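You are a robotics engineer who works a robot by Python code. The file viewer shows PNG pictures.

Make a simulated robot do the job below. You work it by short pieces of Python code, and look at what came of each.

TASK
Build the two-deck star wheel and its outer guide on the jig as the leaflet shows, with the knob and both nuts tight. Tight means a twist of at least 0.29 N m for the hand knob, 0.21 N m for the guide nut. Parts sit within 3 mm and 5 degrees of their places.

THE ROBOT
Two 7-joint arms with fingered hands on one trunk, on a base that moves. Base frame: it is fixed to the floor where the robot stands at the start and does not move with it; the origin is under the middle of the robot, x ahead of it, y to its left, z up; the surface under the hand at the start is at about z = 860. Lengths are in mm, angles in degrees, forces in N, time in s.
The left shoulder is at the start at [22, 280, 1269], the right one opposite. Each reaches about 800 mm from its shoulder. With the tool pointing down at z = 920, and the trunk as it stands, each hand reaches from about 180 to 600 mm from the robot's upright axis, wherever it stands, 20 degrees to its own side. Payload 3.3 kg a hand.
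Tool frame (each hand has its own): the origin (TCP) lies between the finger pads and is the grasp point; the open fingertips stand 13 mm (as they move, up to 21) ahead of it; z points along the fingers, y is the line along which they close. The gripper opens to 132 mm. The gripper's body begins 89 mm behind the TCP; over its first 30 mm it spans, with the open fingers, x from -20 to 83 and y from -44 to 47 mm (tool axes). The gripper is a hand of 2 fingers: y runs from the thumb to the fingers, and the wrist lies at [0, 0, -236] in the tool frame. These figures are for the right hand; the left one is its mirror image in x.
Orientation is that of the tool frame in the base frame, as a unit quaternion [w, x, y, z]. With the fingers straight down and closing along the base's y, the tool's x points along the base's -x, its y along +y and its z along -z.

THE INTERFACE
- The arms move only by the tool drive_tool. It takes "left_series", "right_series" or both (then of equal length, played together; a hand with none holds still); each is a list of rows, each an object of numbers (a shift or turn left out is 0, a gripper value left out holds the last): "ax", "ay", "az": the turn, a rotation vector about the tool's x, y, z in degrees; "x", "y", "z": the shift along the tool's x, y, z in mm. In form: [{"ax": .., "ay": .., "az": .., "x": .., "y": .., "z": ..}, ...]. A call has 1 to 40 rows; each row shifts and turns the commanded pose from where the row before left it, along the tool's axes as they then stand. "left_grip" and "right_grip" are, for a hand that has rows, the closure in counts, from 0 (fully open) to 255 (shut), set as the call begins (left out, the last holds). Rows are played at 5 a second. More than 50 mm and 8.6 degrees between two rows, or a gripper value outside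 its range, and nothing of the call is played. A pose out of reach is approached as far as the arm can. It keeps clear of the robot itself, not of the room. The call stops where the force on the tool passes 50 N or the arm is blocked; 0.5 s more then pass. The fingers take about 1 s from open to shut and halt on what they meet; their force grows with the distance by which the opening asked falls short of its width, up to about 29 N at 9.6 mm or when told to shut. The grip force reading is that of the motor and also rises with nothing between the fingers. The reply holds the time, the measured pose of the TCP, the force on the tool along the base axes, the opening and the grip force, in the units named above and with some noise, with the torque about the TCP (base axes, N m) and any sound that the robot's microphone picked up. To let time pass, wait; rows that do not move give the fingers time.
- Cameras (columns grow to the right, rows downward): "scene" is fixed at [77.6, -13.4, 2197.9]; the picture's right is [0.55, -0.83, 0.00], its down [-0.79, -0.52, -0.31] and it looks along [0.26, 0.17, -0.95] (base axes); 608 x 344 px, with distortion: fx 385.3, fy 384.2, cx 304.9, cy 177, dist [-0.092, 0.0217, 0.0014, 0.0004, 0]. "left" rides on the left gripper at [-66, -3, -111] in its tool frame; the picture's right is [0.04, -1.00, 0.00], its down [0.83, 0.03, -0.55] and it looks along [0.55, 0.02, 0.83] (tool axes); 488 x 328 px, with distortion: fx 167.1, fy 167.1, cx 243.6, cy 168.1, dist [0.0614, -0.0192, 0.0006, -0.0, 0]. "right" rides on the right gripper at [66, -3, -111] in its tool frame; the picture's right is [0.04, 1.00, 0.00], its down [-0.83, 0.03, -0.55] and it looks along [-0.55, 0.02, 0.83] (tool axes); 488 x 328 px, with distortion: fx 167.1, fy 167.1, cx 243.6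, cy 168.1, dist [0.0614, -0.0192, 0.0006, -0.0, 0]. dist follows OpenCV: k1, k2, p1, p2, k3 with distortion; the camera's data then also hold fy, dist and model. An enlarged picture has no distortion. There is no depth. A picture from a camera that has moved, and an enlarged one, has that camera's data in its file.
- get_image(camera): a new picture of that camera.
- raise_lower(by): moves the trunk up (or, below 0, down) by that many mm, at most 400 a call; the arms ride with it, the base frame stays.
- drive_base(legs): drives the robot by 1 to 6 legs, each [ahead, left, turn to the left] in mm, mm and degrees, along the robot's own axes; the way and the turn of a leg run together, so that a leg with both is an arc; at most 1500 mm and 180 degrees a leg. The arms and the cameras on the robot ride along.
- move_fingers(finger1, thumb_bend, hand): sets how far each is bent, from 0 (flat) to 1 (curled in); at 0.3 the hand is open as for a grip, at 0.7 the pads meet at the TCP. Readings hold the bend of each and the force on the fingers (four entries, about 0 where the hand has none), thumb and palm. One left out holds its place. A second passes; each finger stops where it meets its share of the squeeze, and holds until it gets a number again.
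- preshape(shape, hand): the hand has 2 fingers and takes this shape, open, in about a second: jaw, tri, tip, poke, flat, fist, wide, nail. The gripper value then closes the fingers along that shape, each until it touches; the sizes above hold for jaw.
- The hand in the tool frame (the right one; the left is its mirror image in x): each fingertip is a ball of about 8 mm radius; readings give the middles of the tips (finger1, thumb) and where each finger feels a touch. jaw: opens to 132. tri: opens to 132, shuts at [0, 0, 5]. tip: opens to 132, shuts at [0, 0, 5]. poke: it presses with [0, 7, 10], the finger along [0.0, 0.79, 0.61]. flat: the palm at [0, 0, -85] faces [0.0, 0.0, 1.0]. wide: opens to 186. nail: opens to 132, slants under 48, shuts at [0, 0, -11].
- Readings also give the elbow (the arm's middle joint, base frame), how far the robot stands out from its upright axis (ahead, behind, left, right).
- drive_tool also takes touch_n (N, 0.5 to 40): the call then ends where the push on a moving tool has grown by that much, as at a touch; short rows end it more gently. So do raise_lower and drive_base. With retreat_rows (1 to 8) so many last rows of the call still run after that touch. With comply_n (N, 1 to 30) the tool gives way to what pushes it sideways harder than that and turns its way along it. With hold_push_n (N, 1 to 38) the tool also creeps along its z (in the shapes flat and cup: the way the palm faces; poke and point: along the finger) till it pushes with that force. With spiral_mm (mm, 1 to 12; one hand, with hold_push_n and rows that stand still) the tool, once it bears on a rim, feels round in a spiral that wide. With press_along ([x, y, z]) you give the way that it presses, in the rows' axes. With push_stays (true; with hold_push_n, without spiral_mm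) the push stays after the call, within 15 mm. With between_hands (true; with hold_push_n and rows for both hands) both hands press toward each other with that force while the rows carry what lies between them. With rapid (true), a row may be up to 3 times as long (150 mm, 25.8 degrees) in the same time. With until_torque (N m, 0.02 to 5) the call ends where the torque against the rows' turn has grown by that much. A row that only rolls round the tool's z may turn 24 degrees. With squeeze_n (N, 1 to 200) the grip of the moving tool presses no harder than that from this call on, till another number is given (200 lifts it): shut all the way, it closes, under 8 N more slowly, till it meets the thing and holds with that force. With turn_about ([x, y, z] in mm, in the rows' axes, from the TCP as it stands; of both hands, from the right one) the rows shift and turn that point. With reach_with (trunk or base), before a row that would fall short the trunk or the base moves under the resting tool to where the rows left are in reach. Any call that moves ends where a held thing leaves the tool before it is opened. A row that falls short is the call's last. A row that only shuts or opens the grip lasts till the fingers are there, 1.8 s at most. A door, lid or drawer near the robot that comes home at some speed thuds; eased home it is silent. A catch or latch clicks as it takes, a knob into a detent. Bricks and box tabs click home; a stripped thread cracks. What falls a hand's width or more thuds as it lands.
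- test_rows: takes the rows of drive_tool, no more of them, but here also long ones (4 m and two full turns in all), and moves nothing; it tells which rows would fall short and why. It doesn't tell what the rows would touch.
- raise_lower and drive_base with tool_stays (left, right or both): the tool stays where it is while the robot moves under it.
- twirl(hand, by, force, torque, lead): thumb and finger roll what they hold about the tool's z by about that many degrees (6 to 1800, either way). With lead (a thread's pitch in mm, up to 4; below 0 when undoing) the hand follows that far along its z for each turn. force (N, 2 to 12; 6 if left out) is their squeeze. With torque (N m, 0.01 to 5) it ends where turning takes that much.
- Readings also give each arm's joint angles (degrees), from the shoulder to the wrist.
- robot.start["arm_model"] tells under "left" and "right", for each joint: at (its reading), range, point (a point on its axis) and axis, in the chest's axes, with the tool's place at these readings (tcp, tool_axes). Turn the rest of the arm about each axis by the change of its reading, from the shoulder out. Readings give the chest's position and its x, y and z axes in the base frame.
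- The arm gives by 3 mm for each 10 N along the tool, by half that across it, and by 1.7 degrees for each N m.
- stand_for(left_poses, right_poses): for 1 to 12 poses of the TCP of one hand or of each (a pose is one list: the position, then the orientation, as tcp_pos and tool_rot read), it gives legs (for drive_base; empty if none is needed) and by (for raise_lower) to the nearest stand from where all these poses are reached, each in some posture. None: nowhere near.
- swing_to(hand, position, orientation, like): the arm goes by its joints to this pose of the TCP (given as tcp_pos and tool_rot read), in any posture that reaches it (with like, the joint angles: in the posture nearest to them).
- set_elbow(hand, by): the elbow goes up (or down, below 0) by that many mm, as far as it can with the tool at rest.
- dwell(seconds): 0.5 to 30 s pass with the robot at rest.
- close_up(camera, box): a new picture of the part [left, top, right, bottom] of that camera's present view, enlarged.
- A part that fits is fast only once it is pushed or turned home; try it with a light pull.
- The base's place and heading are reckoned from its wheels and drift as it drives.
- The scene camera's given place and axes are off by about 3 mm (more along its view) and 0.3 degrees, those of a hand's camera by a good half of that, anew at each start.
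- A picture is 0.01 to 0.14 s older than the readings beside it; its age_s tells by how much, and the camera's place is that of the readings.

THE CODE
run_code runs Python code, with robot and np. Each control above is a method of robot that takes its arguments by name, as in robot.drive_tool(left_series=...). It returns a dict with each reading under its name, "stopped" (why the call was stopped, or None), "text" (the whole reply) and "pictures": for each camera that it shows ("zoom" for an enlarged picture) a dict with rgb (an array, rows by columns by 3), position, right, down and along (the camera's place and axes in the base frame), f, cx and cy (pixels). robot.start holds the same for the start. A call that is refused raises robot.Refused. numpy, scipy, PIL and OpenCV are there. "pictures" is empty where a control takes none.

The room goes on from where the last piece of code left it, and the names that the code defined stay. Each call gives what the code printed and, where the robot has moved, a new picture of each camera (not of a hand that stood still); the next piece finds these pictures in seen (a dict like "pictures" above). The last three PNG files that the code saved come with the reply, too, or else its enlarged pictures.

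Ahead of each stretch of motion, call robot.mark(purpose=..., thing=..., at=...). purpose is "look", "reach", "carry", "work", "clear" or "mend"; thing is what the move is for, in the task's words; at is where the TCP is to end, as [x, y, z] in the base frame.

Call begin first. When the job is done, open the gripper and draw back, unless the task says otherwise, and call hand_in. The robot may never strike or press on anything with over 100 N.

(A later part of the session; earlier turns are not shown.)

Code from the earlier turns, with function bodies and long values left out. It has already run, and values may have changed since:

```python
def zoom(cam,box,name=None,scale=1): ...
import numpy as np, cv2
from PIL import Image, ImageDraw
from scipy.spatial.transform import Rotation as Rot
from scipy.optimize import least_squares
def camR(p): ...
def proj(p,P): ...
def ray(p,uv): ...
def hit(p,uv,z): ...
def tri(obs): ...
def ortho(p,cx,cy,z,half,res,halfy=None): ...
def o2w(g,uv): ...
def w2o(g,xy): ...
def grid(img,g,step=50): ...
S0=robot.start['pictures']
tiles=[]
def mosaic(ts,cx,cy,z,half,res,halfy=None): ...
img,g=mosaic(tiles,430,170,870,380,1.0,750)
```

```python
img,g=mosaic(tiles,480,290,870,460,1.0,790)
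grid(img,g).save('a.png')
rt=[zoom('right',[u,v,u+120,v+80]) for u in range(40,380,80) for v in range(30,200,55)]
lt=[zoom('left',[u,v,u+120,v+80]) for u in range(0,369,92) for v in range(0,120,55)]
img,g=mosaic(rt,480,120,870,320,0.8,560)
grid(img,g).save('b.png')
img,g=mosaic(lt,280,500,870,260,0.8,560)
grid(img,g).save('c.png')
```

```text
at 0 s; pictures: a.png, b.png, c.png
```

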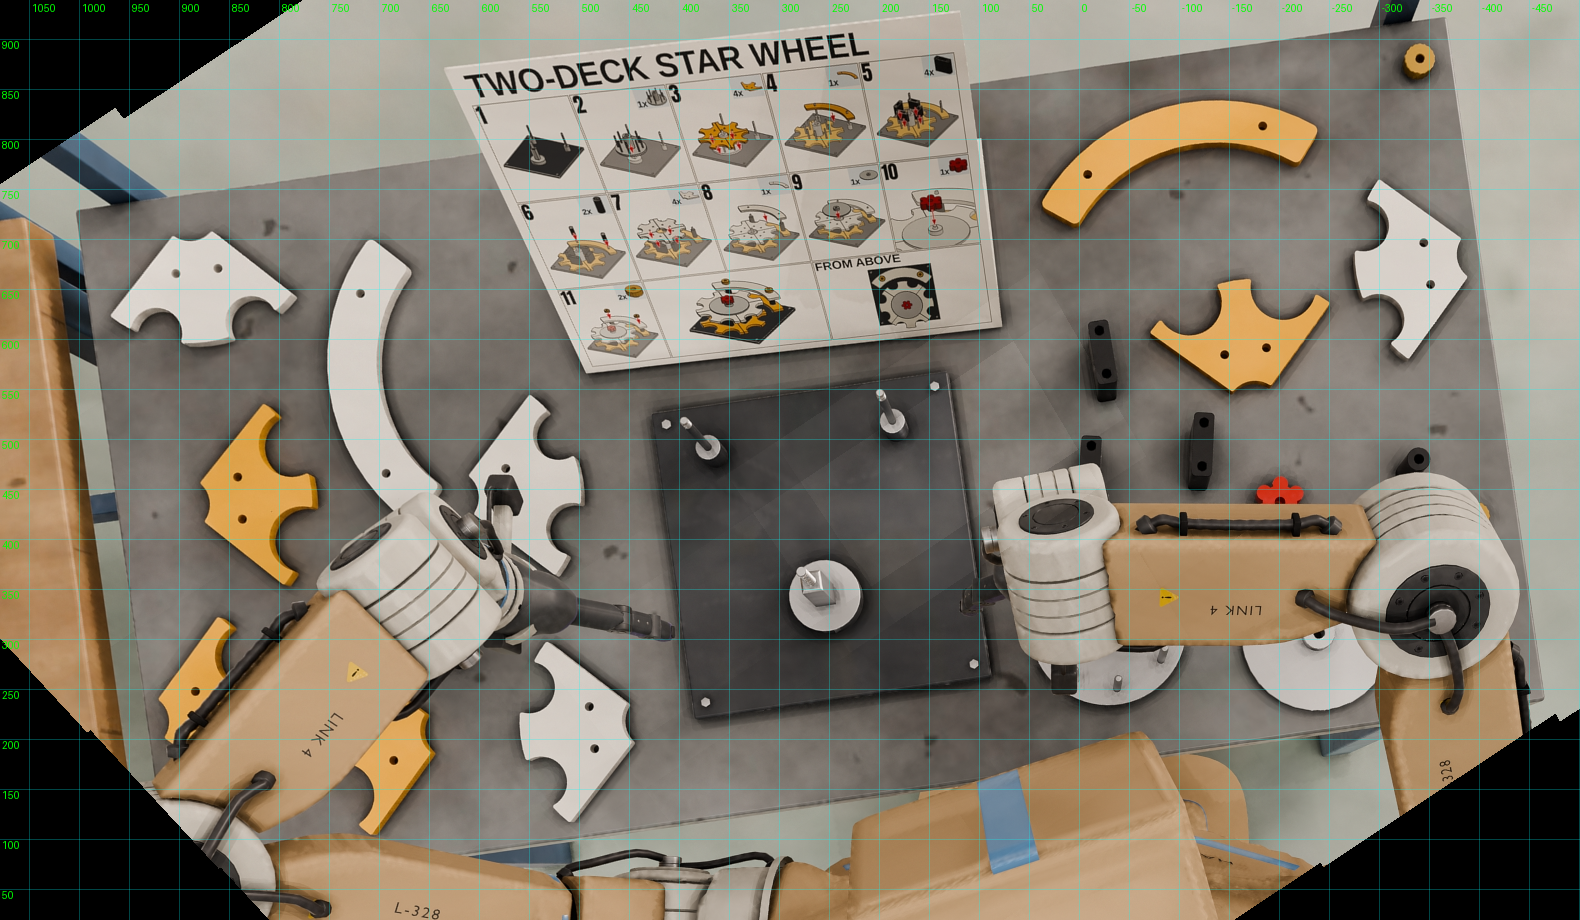

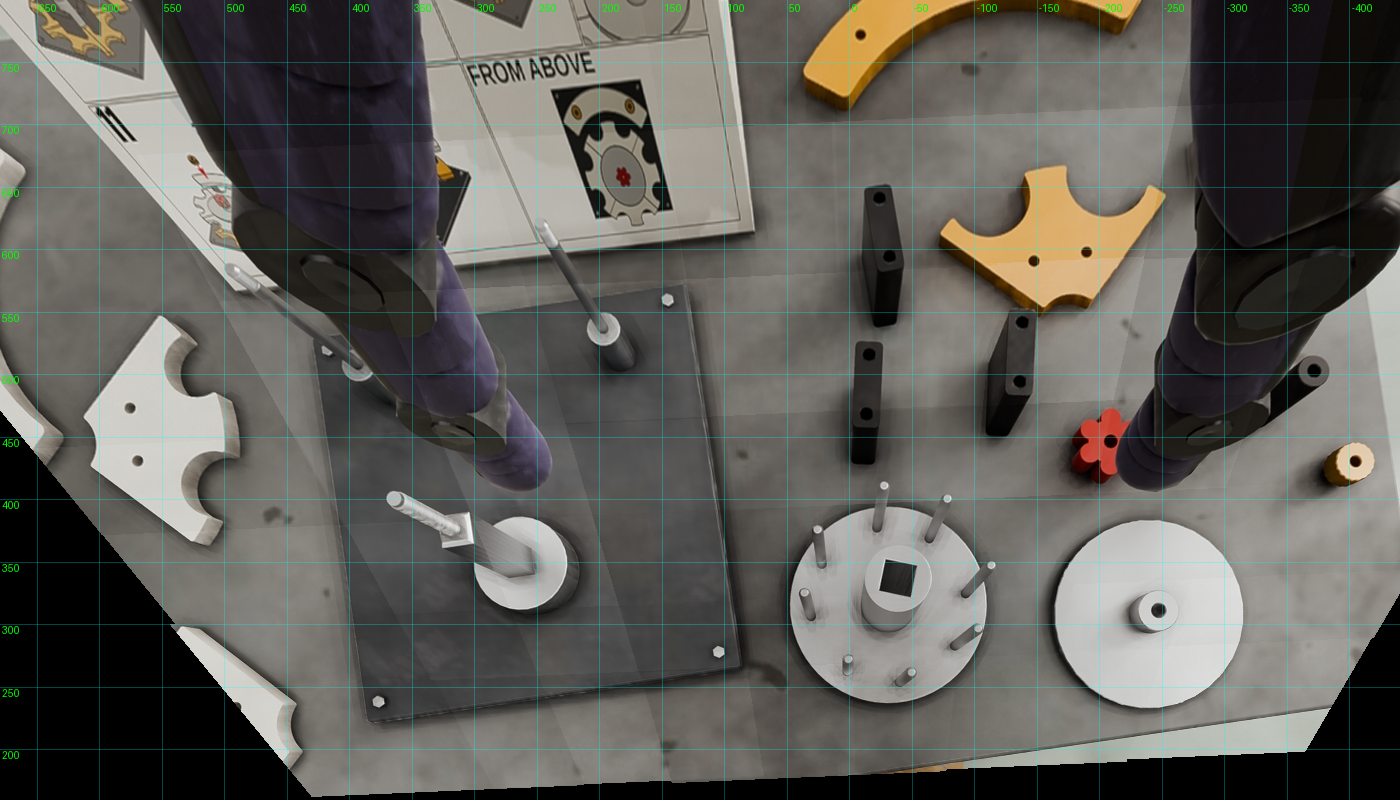

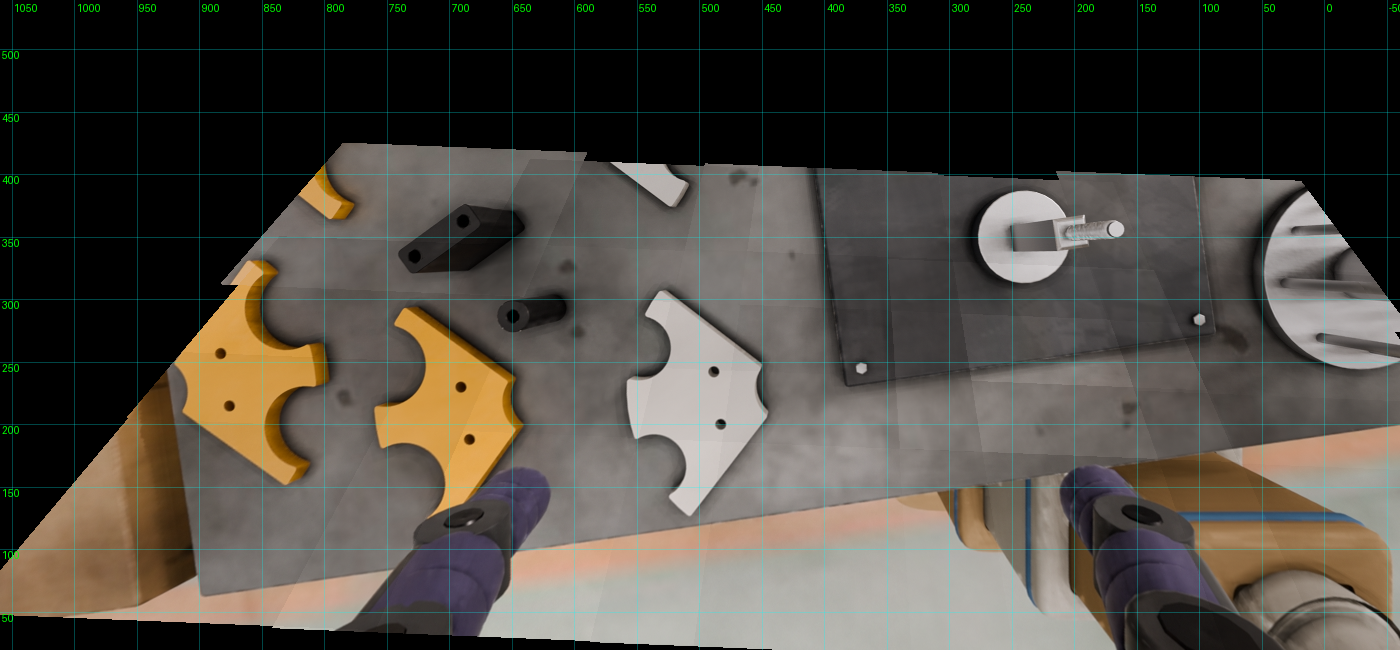

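```python
AM=robot.start['arm_model']
def fk_chest(side,q,all=False):
    m=AM[side]; R=np.eye(3); t=np.zeros(3); pts=[]; axs=[]
    for i in range(7):
        a=np.array(m['axis'][i]); a=a/np.linalg.norm(a); p=np.array(m['point'][i])
        pts.append(R@p+t); axs.append(R@a)
        Ri=Rot.from_rotvec(a*np.radians(q[i]-m['at'][i])).as_matrix()
        t=R@(p-Ri@p)+t; R=R@Ri
    P=R@np.array(m['tcp'])+t; T=R@np.array(m['tool_axes']).T
    return (P,T,np.array(pts),np.array(axs)) if all else (P,T)
for side in ['left','right']:
    for q4 in [2,10,20,30,45,60,90,120,144]:
        q=list(AM[side]['at']); q[3]=q4
        P,T,pts,axs=fk_chest(side,q,True)
        W=P-236*T[:,2]
        print(side,q4,np.linalg.norm(W-pts[1]).round(1),end=' | ')
    print()
P,T,pts,axs=fk_chest('left',[0,0,0,2,0,0,0],True); print(pts,axs,P,T)
def qdown(yaw):  # tool z down; tool y at angle yaw+90 (yaw=0: closing along base y, tool x = -x)
    return Rot.from_euler('z',yaw,degrees=True).as_matrix()@np.diag([-1.,1,-1])
def R2q(R):
    x,y,z,w=Rot.from_matrix(R).as_quat(); return [float(w),float(x),float(y),float(z)]
def q2R(q): return Rot.from_quat([q[1],q[2],q[3],q[0]]).as_matrix()
for nm,side,p in [('nut2','right',[875,-340,875]),('oguide','right',[815,-100,875]),('wseg3','left',[650,875,875]),('wguide','left',[570,725,875]),('guideplace','right',[520,280,900]),('guideplaceL','left',[520,280,900])]:
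    r=robot.stand_for(**{side+'_poses':[p+R2q(qdown(0))]})
    print(nm,r.get('text') if isinstance(r,dict) else r)
z=zoom('left',[250,100,488,260],'a.png',2)
z=zoom('scene',[140,200,400,344],'b.png',2)
z=zoom('right',[150,0,350,70],'c.png',2)
```

```text
left 2 521.5 | left 10 523.6 | left 20 522.7 | left 30 518.0 | left 45 503.7 | left 60 481.2 | left 90 413.1 | left 120 319.2 | left 144 231.8 | 
right 2 503.0 | right 10 505.1 | right 20 504.5 | right 30 500.2 | right 45 487.1 | right 60 466.0 | right 90 402.2 | right 120 314.4 | right 144 233.4 | 
[[  16.6   211.6     1.4 ]
 [  16.6   277.6     1.5 ]
 [  16.84  277.75  -85.91]
 [  45.65  278.13 -289.64]
 [  24.79  278.62 -488.59]
 [  27.43  278.78 -559.35]
 [  29.5   278.86 -614.32]] [[ 0.   -1.   -0.  ]
 [ 1.   -0.    0.  ]
 [-0.   -0.    1.  ]
 [-0.   -1.   -0.  ]
 [ 1.   -0.    0.04]
 [-0.   -1.   -0.  ]
 [-0.04 -0.    1.  ]] [  36.31  279.18 -795.51] [[ 0.    1.    0.04]
 [ 1.   -0.    0.  ]
 [ 0.    0.04 -1.  ]]
nut2 legs: [[1125.0, 225.0, 0.0]]
by: 0.0
oguide legs: [[75.0, 0.0, 0.0], [0.0, 0.0, 60.0]]
by: -100.0
wseg3 legs: [[0.0, 525.0, 0.0], [0.0, 0.0, -60.0]]
by: -100.0
wguide legs: [[0.0, 300.0, 0.0], [0.0, 0.0, -30.0]]
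by: -100.0
guideplace legs: [[0.0, 75.0, 0.0], [0.0, 0.0, 60.0]]
by: 0.0
guideplaceL legs: [[0.0, 0.0, -15.0]]
by: 0.0
at 0 s; pictures: scene, a.png, b.png, c.png
```

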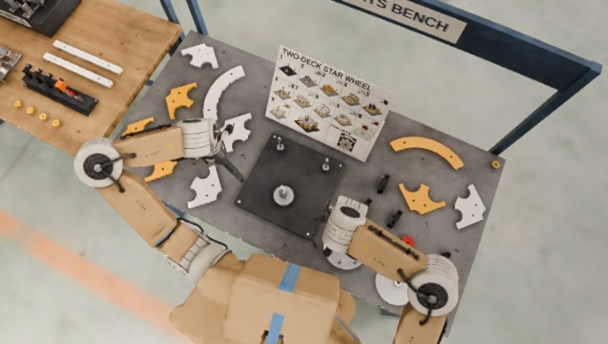

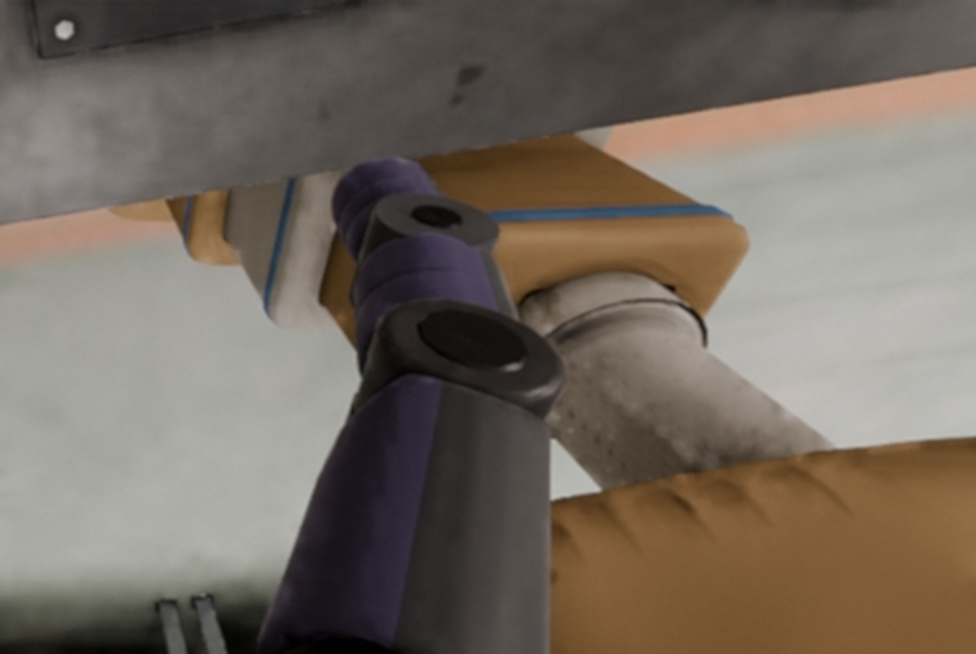

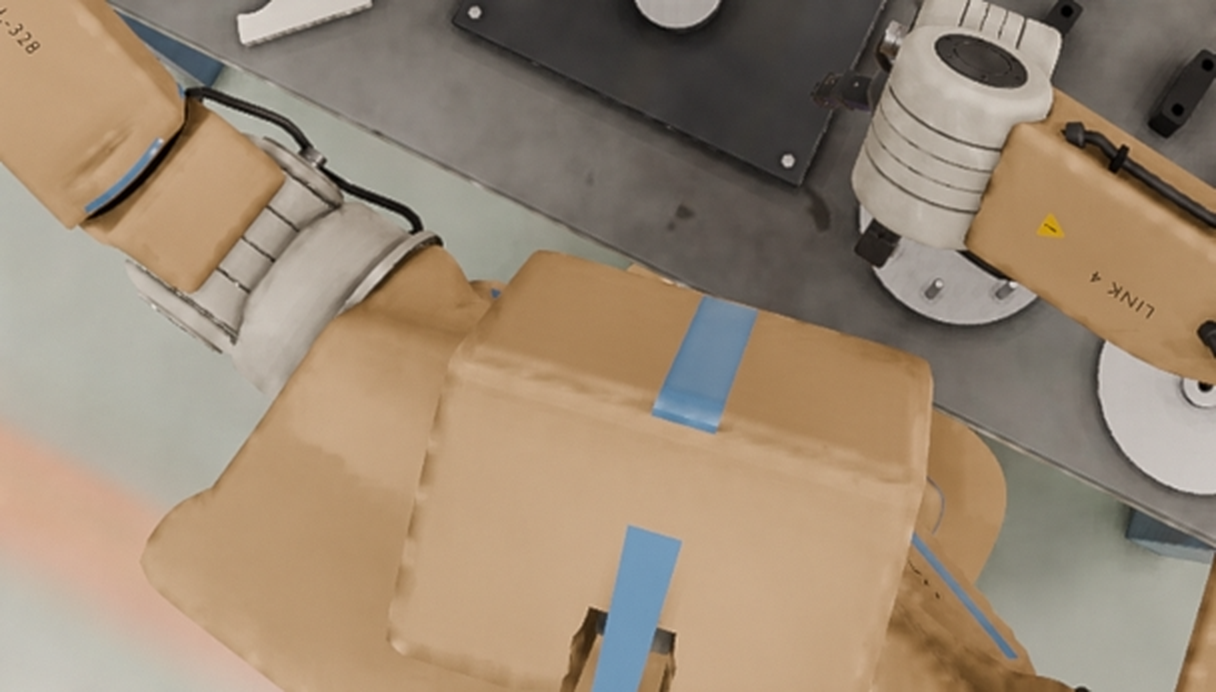

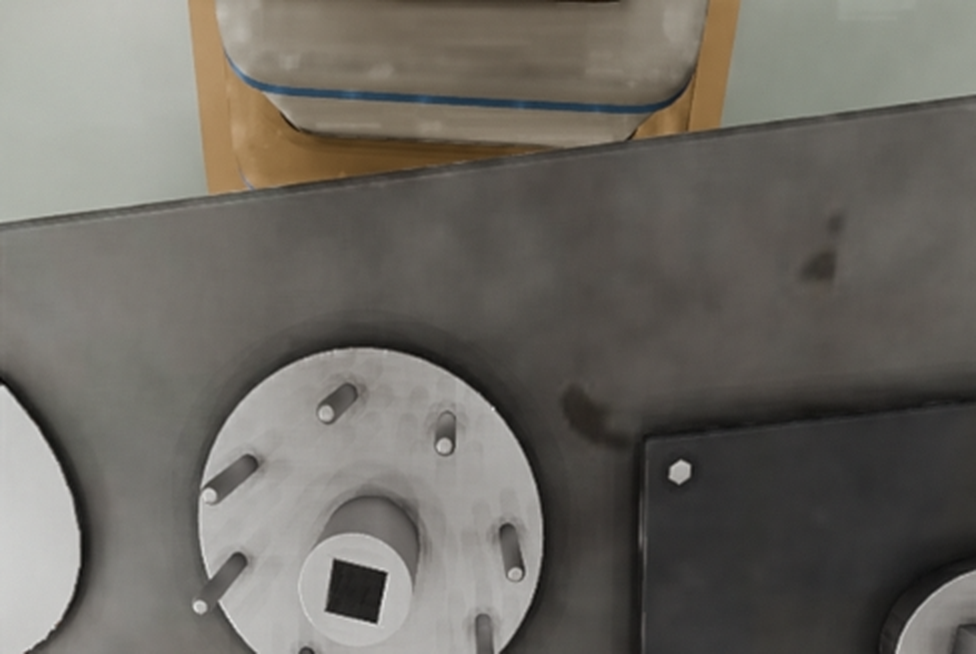

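```python
pl=zoom('left',[250,100,488,260])
d=ray(pl,np.array([615,335])/2); o=pl['position']
for z in [1000,950,900,850,800,750]:
    print(z,'waist',hit(pl,np.array([615,335])/2,z),'corner',hit(pl,np.array([748,240])/2,z),'front',hit(pl,np.array([500,228])/2,z),'back',hit(pl,np.array([705,320])/2,z),'L',hit(pl,np.array([355,345])/2,z))
pr=zoom('right',[150,0,350,70])
for z in [800,700,600,500,400,300]:
    print(z,hit(pr,np.array([228,58])/2,z),hit(pr,np.array([460,100])/2,z),hit(pr,np.array([695,75])/2,z),'| left cam',hit(pl,np.array([292,180])/2,z),hit(pl,np.array([266,305])/2,z))
ps=zoom('scene',[140,200,400,344])
for z in [400,300,200,0]:
    print(z,[hit(ps,np.array(u)/2,z) for u in [(142,560),(1000,470),(945,412),(990,580),(1130,540),(1205,558),(1135,505),(215,88),(150,50),(222,68)]])
print('edge',[hit(ps,np.array(u)/2,860) for u in [(130,22),(480,190),(1210,525)]])
z=zoom('scene',[0,0,220,180],'a.png',2)
z=zoom('scene',[400,0,608,200],'b.png',2)
z=zoom('scene',[380,180,608,344],'c.png',2)
```

```text
1000 waist [ 139.96  143.21 1000.  ] corner [ 186.15  112.61 1000.  ] front [ 195.59  212.24 1000.  ] back [ 146.64  108.66 1000.  ] L [ 138.93  253.99 1000.  ]
950 waist [ 98.48  87.52 950.  ] corner [154.45  50.44 950.  ] front [165.89 171.16 950.  ] back [106.58  45.66 950.  ] L [ 97.23 221.75 950.  ]
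900 waist [ 57.    31.83 900.  ] corner [122.75 -11.73 900.  ] front [136.19 130.08 900.  ] back [ 66.51 -17.35 900.  ] L [ 55.54 189.51 900.  ]
850 waist [ 15.52 -23.87 850.  ] corner [ 91.05 -73.9  850.  ] front [106.49  89.   850.  ] back [ 26.45 -80.35 850.  ] L [ 13.84 157.27 850.  ]
800 waist [-25.95 -79.56 800.  ] corner [  59.35 -136.07  800.  ] front [ 76.79  47.93 800.  ] back [ -13.61 -143.36  800.  ] L [-27.85 125.02 800.  ]
750 waist [ -67.43 -135.25  750.  ] corner [  27.65 -198.24  750.  ] front [ 47.09   6.85 750.  ] back [ -53.68 -206.37  750.  ] L [-69.55  92.78 750.  ]
800 [140.58 -93.56 800.  ] [149.52   2.7  800.  ] [137.48  99.97 800.  ] | left cam [120.99 205.1  800.  ] [ 14.96 203.81 800.  ]
700 [ 124.18 -114.66  700.  ] [135.01   2.08 700.  ] [120.41 120.05 700.  ] | left cam [ 71.72 158.97 700.  ] [-58.61 157.39 700.  ]
600 [ 107.77 -135.76  600.  ] [120.5    1.47 600.  ] [103.34 140.13 600.  ] | left cam [ 22.45 112.84 600.  ] [-132.19  110.97  600.  ]
500 [  91.36 -156.86  500.  ] [105.99   0.85 500.  ] [ 86.27 160.21 500.  ] | left cam [-26.82  66.72 500.  ] [-205.76   64.55  500.  ]
400 [  74.95 -177.96  400.  ] [ 91.49   0.23 400.  ] [ 69.2  180.29 400.  ] | left cam [-76.08  20.59 400.  ] [-279.34   18.13  400.  ]
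300 [  58.54 -199.06  300.  ] [ 76.98  -0.39 300.  ] [ 52.13 200.37 300.  ] | left cam [-125.35  -25.54  300.  ] [-352.91  -28.29  300.  ]
400 [array([-319.2 ,  453.35,  400.  ]), array([ 206.79, -191.8 ,  400.  ]), array([ 223.4 , -118.39,  400.  ]), array([ 115.69, -235.78,  400.  ]), array([ 221.07, -329.66,  400.  ]), array([ 246.77, -397.92,  400.  ]), array([ 251.49, -317.78,  400.  ]), array([ 78.86, 688.42, 400.  ]), array([ 72.75, 771.26, 400.  ]), array([ 99.51, 695.86, 400.  ])]
300 [array([-341.27,  479.31,  300.  ]), array([ 213.98, -201.72,  300.  ]), array([ 231.51, -124.22,  300.  ]), array([ 117.81, -248.15,  300.  ]), array([ 229.05, -347.25,  300.  ]), array([ 256.18, -419.31,  300.  ]), array([ 261.16, -334.71,  300.  ]), array([ 78.93, 727.45, 300.  ]), array([ 72.48, 814.9 , 300.  ]), array([100.73, 735.31, 300.  ])]
200 [array([-363.34,  505.27,  200.  ]), array([ 221.16, -211.64,  200.  ]), array([ 239.62, -130.06,  200.  ]), array([ 119.92, -260.52,  200.  ]), array([ 237.03, -364.84,  200.  ]), array([ 265.59, -440.7 ,  200.  ]), array([ 270.83, -351.64,  200.  ]), array([ 79.  , 766.49, 200.  ]), array([ 72.21, 858.55, 200.  ]), array([101.95, 774.76, 200.  ])]
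0 [array([-407.49,  557.19,    0.  ]), array([ 235.53, -231.49,    0.  ]), array([ 255.84, -141.74,    0.  ]), array([ 124.16, -285.26,    0.  ]), array([ 252.99, -400.02,    0.  ]), array([ 284.4 , -483.47,    0.  ]), array([ 290.17, -385.5 ,    0.  ]), array([ 79.14, 844.56,   0.  ]), array([ 71.67, 945.83,   0.  ]), array([104.38, 853.66,   0.  ])]
edge [array([ 82.72, 598.19, 860.  ]), array([128.57, 289.94, 860.  ]), array([ 224.97, -291.69,  860.  ])]
at 0 s; pictures: a.png, b.png, c.png
```

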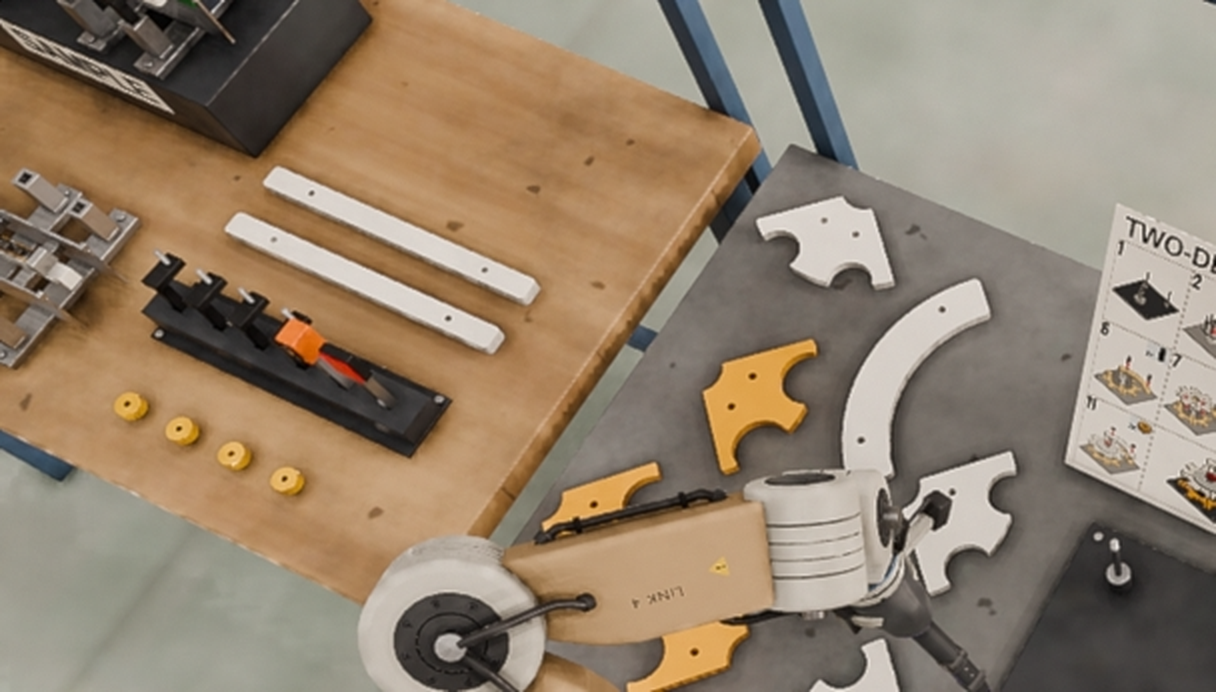

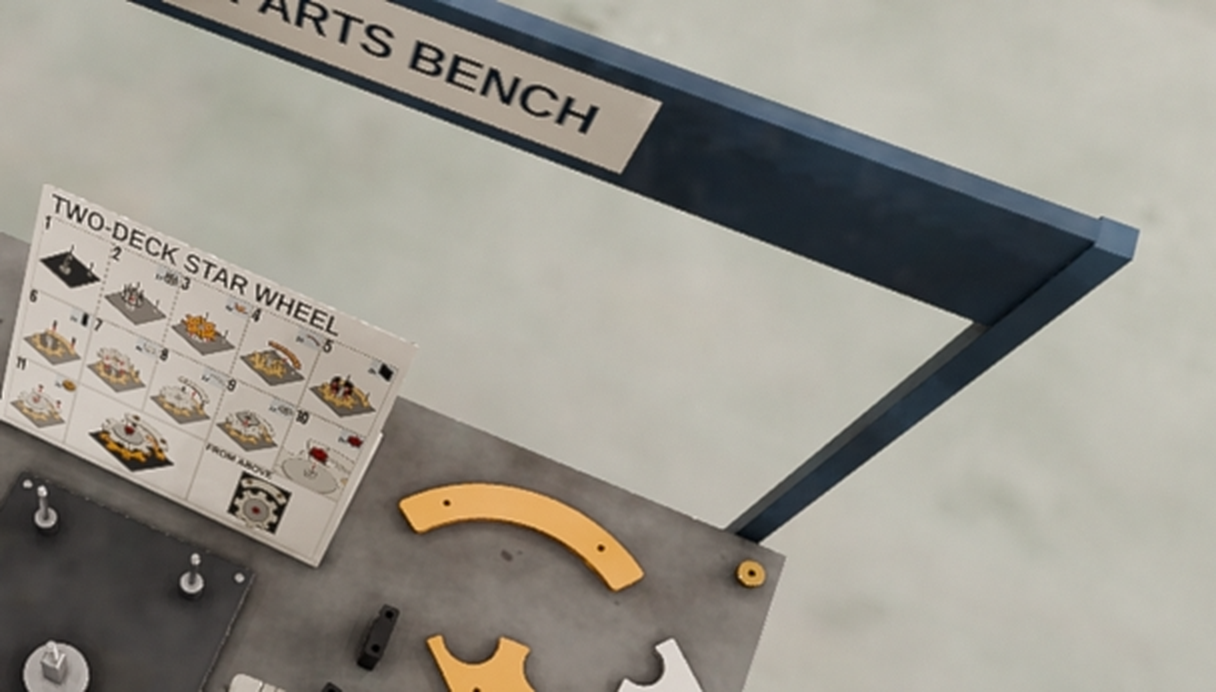

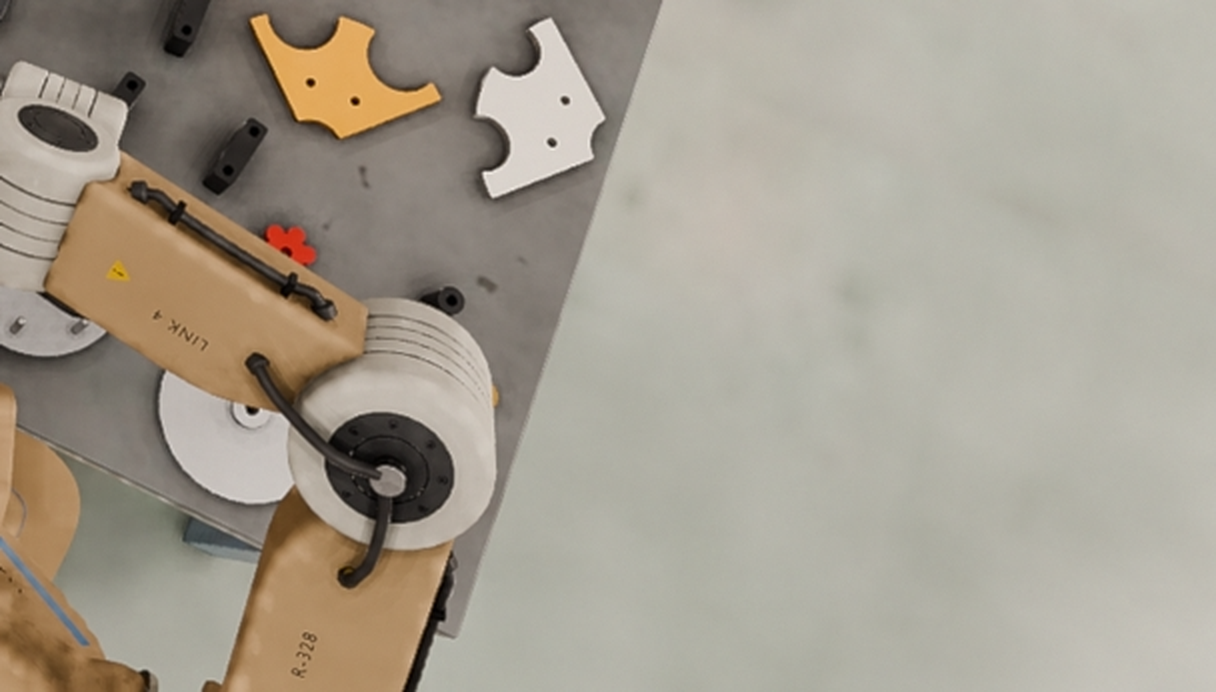

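```python
from scipy import ndimage as ndi
SIZE={'scene':(608,344),'left':(488,328),'right':(488,328)}
def cur(cam):
    return robot.get_image(camera=cam)['pictures'][cam]
def zat(cam,P,mag=6,base=None):
    # enlarged picture centred on world point P
    b=base if base is not None else cur(cam)
    u,v=proj(b,np.array(P,float)); W,H=SIZE[cam]; w=W/mag; h=H/mag
    l=float(np.clip(u-w/2,0,W-w)); t=float(np.clip(v-h/2,0,H-h))
    return zoom(cam,[l,t,min(l+w,W),min(t+h,H)])
def sample(p,P,ch=None):
    uv=proj(p,P); img=p['rgb'].astype(np.float32)
    g=img.mean(-1) if ch is None else img@np.array(ch,np.float32)
    return ndi.map_coordinates(ndi.gaussian_filter(g,0.7),[uv[...,1],uv[...,0]],order=1,mode='nearest')
def circ(p,P,r,sign,search=3.0,band=None,ang=None,fixr=False,ch=None,it=3):
    # sign=+1: brighter outside (dark hole); -1: bright disc. returns centre (3), radius, rms
    P=np.array(P,float); th=np.radians(np.linspace(0,360,72,endpoint=False) if ang is None else np.array(ang))
    D=np.stack([np.cos(th),np.sin(th),0*th],-1)
    if search>0:
        s=np.arange(-search,search+.01,max(0.25,search/16)); gx,gy=np.meshgrid(s,s,indexing='ij'); C=P+np.stack([gx,gy,0*gx],-1).reshape(-1,3)
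        e=max(0.6,min(r*0.25,1.5))
        sc=sign*(sample(p,C[:,None]+D*(r+e),ch)-sample(p,C[:,None]+D*(r-e),ch))
        sc=np.sign(sc)*np.sqrt(np.abs(sc))
        P=C[np.argmax(sc.mean(1))]
    if band is None: band=min(max(0.3*r,0.9),2.0)
    for k in range(it):
        rr=np.arange(r-band,r+band+.001,0.05)
        I=sample(p,P+D[:,None]*rr[None,:,None],ch)
        G=sign*ndi.gaussian_filter1d(I,3,axis=1,order=1,mode='nearest')
        j=G.argmax(1); w=G.max(1); ok=(w>0.25*np.median(w))&(j>0)&(j<len(rr)-1)
        E=P[:2]+D[ok,:2]*rr[j[ok]][:,None]
        if len(E)<5: return P,r,9.9
        f=(lambda x:np.linalg.norm(E-x[:2],axis=1)-(r if fixr else x[2]))
        s=least_squares(f,[P[0],P[1],r],loss='cauchy',f_scale=0.15)
        P=np.array([s.x[0],s.x[1],P[2]]); r=r if fixr else s.x[2]
    return P,r,float(np.median(np.abs(s.fun)))
def show(items,name,cols=4):
    # items: (pic, centre, half, [circles (P,r)], label)
    ims=[]
    for p,C,half,cs,lab in items:
        img,ok,g=ortho(p,C[0],C[1],C[2],half,2*half/360); im=Image.fromarray(img).resize((360,360)); d=ImageDraw.Draw(im)
        for Q,r in cs:
            th=np.linspace(0,2*np.pi,40); W=hit(p,proj(p,np.array(Q)+r*np.stack([np.cos(th),np.sin(th),0*th],-1)),C[2])
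            for u in w2o(g,W[:,:2]): d.point(tuple(u),fill=(255,0,0)); d.point((u[0]+1,u[1]),fill=(255,0,0))
        d.text((3,3),lab,fill=(0,255,0)); ims.append(im)
    cols=min(cols,len(ims)); rows=(len(ims)+cols-1)//cols; o=Image.new('RGB',(360*cols,360*rows))
    for i,im in enumerate(ims): o.paste(im,(360*(i%cols),360*(i//cols)))
    o.save(name)
# segment and guide outlines
for nm,c,h,fn in [('oR',(603,-160),110,'a.png'),('wL1',(210,505),110,'b.png')]:
    p=zat('scene',[c[0],c[1],872],4.5,S0['scene']); img,ok,g=ortho(p,c[0],c[1],872,h,0.22); grid(img,g,20).save(fn)
p=zat('right',[318,-33,885],5,S0['right']); Image.fromarray(p['rgb']).resize((976,656),Image.LANCZOS).save('c.png'); phub=p
```

```text
at 0 s; pictures: a.png, b.png, c.png
```

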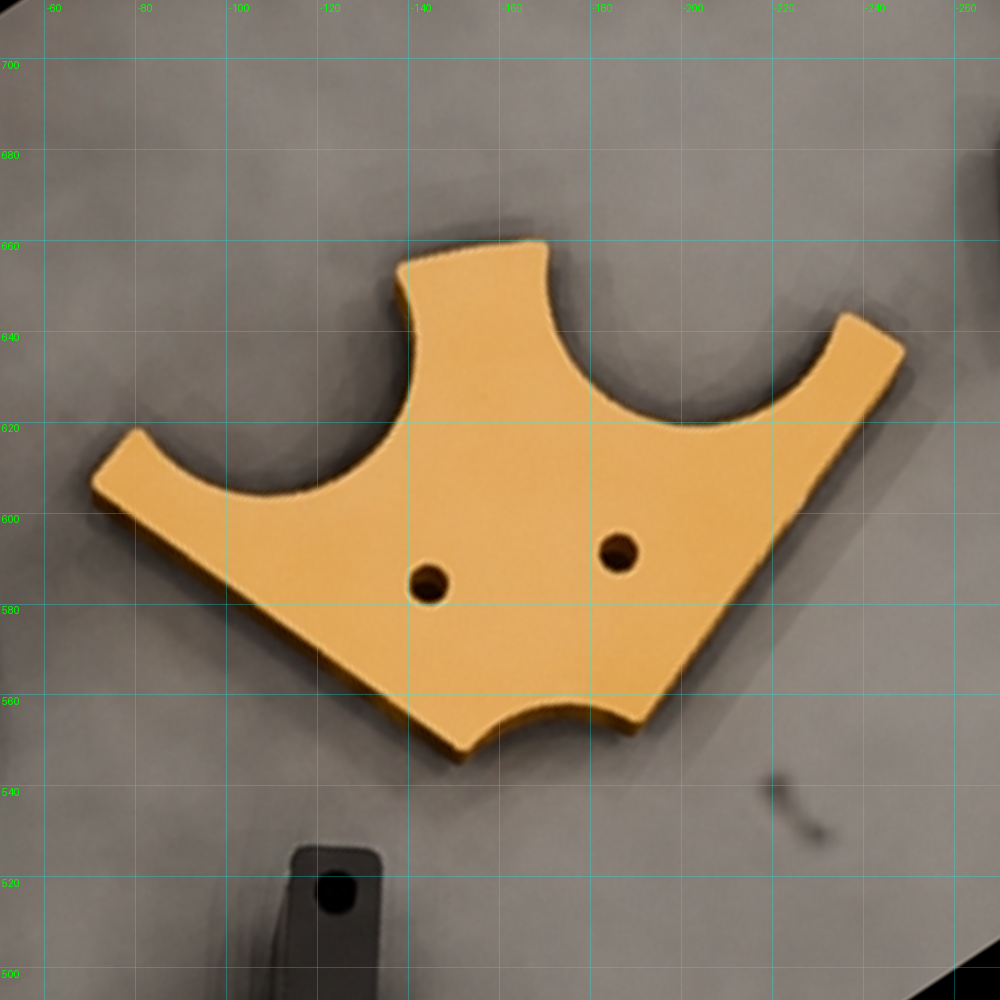

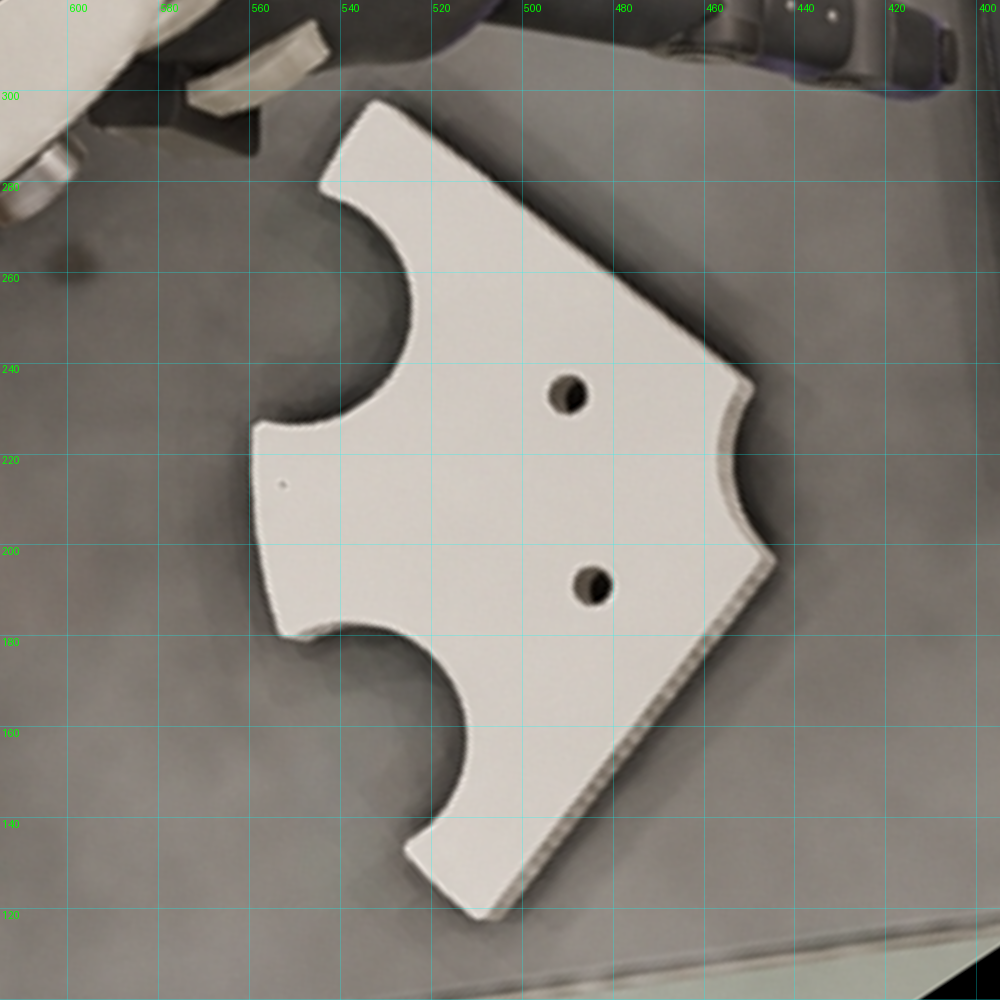

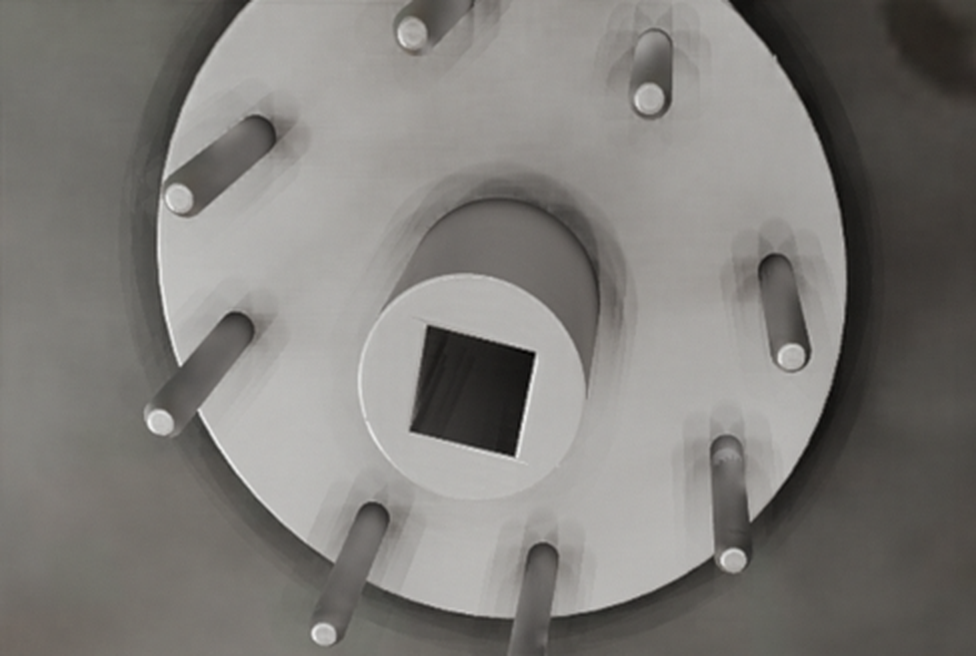

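```python
F={ # name: (guess, radius, sign, cams)
'wL1a':([233,490,872],4.3,1,'sl'),'wL1b':([191,484.5,872],4.3,1,'sl'),
'wL2a':([472,575,872],4.3,1,'sr'),
'oRa':([584.5,-144.7,872],4.3,1,'sr'),'oRb':([591.3,-186.3,872],4.3,1,'sr'),
'oL1b':([179,686,872],4.3,1,'sl'),'oL2a':([249,885,872],4.3,1,'sl'),
'oGa':([765,-8,872],4.3,1,'sr'),
'b1':([237,374,872],4.6,-1,'srl'),'b2':([276,106,872],4.6,-1,'srl'),'b3':([553,145,872],4.6,-1,'sr'),
'flange':([338,249,892],35,-1,'srl'),
'colR':([508,182,900],12,-1,'sr'),
'stud':([338,249,1000],5,-1,'srl'),
'postR':([508,182,985],3,-1,'sr'),
}
CN={'s':'scene','r':'right','l':'left'}
base0={c:cur(c) for c in SIZE}
items=[];OB={}
for n,(P,r,sg,cams) in F.items():
    for c in cams:
        p=zat(CN[c],P,6 if r<20 or c=='s' else 5,base0[CN[c]])
        Q,rr,e=circ(p,P,r,sg,search=12)
        OB[n,c]=(p,proj(p,Q),Q,rr,e); items.append((p,P,max(20,r*1.5),[(Q,rr)],'%s %s r%.2f e%.2f'%(n,c,rr,e)))
    X,e=tri([OB[n,c][:2] for c in cams]); print(n,X,e,[OB[n,c][2][:2] for c in cams])
show(items[:12],'a.png');show(items[12:24],'b.png');show(items[24:],'c.png')
```

```text
wL1a [236.57 495.39 851.26] [2.45 2.45] [array([233.33, 489.96]), array([242.95, 488.39])]
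wL1b [193.4  489.1  853.82] [2.39 2.39] [array([191.14, 484.68]), array([201.18, 482.98])]
wL2a [471.57 573.21 872.08] [0.7 0.7] [array([470.91, 573.43]), array([472.34, 573.22])]
oRa [ 581.3  -143.49  880.44] [0.26 0.26] [array([ 584.4 , -144.55]), array([ 589.32, -146.49])]
oRb [ 588.22 -184.68  880.32] [0.47 0.47] [array([ 591.17, -186.15]), array([ 596.42, -188.37])]
oL1b [181.24 696.14 852.9 ] [0.98 0.98] [array([179.36, 685.06]), array([189.14, 682.76])]
oL2a [252.55 893.38 860.01] [3.27 3.27] [array([248.22, 882.95]), array([257.48, 880.9 ])]
oGa [761.56  -7.83 877.8 ] [0.29 0.29] [array([764.59,  -7.51]), array([769.59,  -8.33])]
b1 [240.63 373.04 872.01] [3.16 2.67 5.59] [array([237.58, 373.85]), array([238.69, 375.48]), array([245.91, 370.94])]
b2 [279.45 104.32 872.44] [4.08 1.3  5.37] [array([275.63, 105.68]), array([278.22, 104.6 ]), array([284.41, 101.89])]
b3 [550.33 143.16 880.99] [1.14 1.14] [array([553.06, 145.26]), array([558.56, 145.29])]
flange [344.49 250.76 889.35] [3.9  1.55 5.43] [array([340.03, 250.73]), array([342.13, 249.53]), array([349.65, 250.43])]
colR [508.01 181.39 905.27] [1.2 1.2] [array([509.05, 183.15]), array([512.97, 182.98])]
stud [341.39 251.31 989.84] [10.14  3.04  8.91] [array([330.57, 254.33]), array([336.65, 238.59]), array([348.99, 253.29])]
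postR [512.67 183.58 969.26] [0.91 0.91] [array([506.58, 181.79]), array([497.78, 173.59])]
at 0 s; pictures: a.png, b.png, c.png
```

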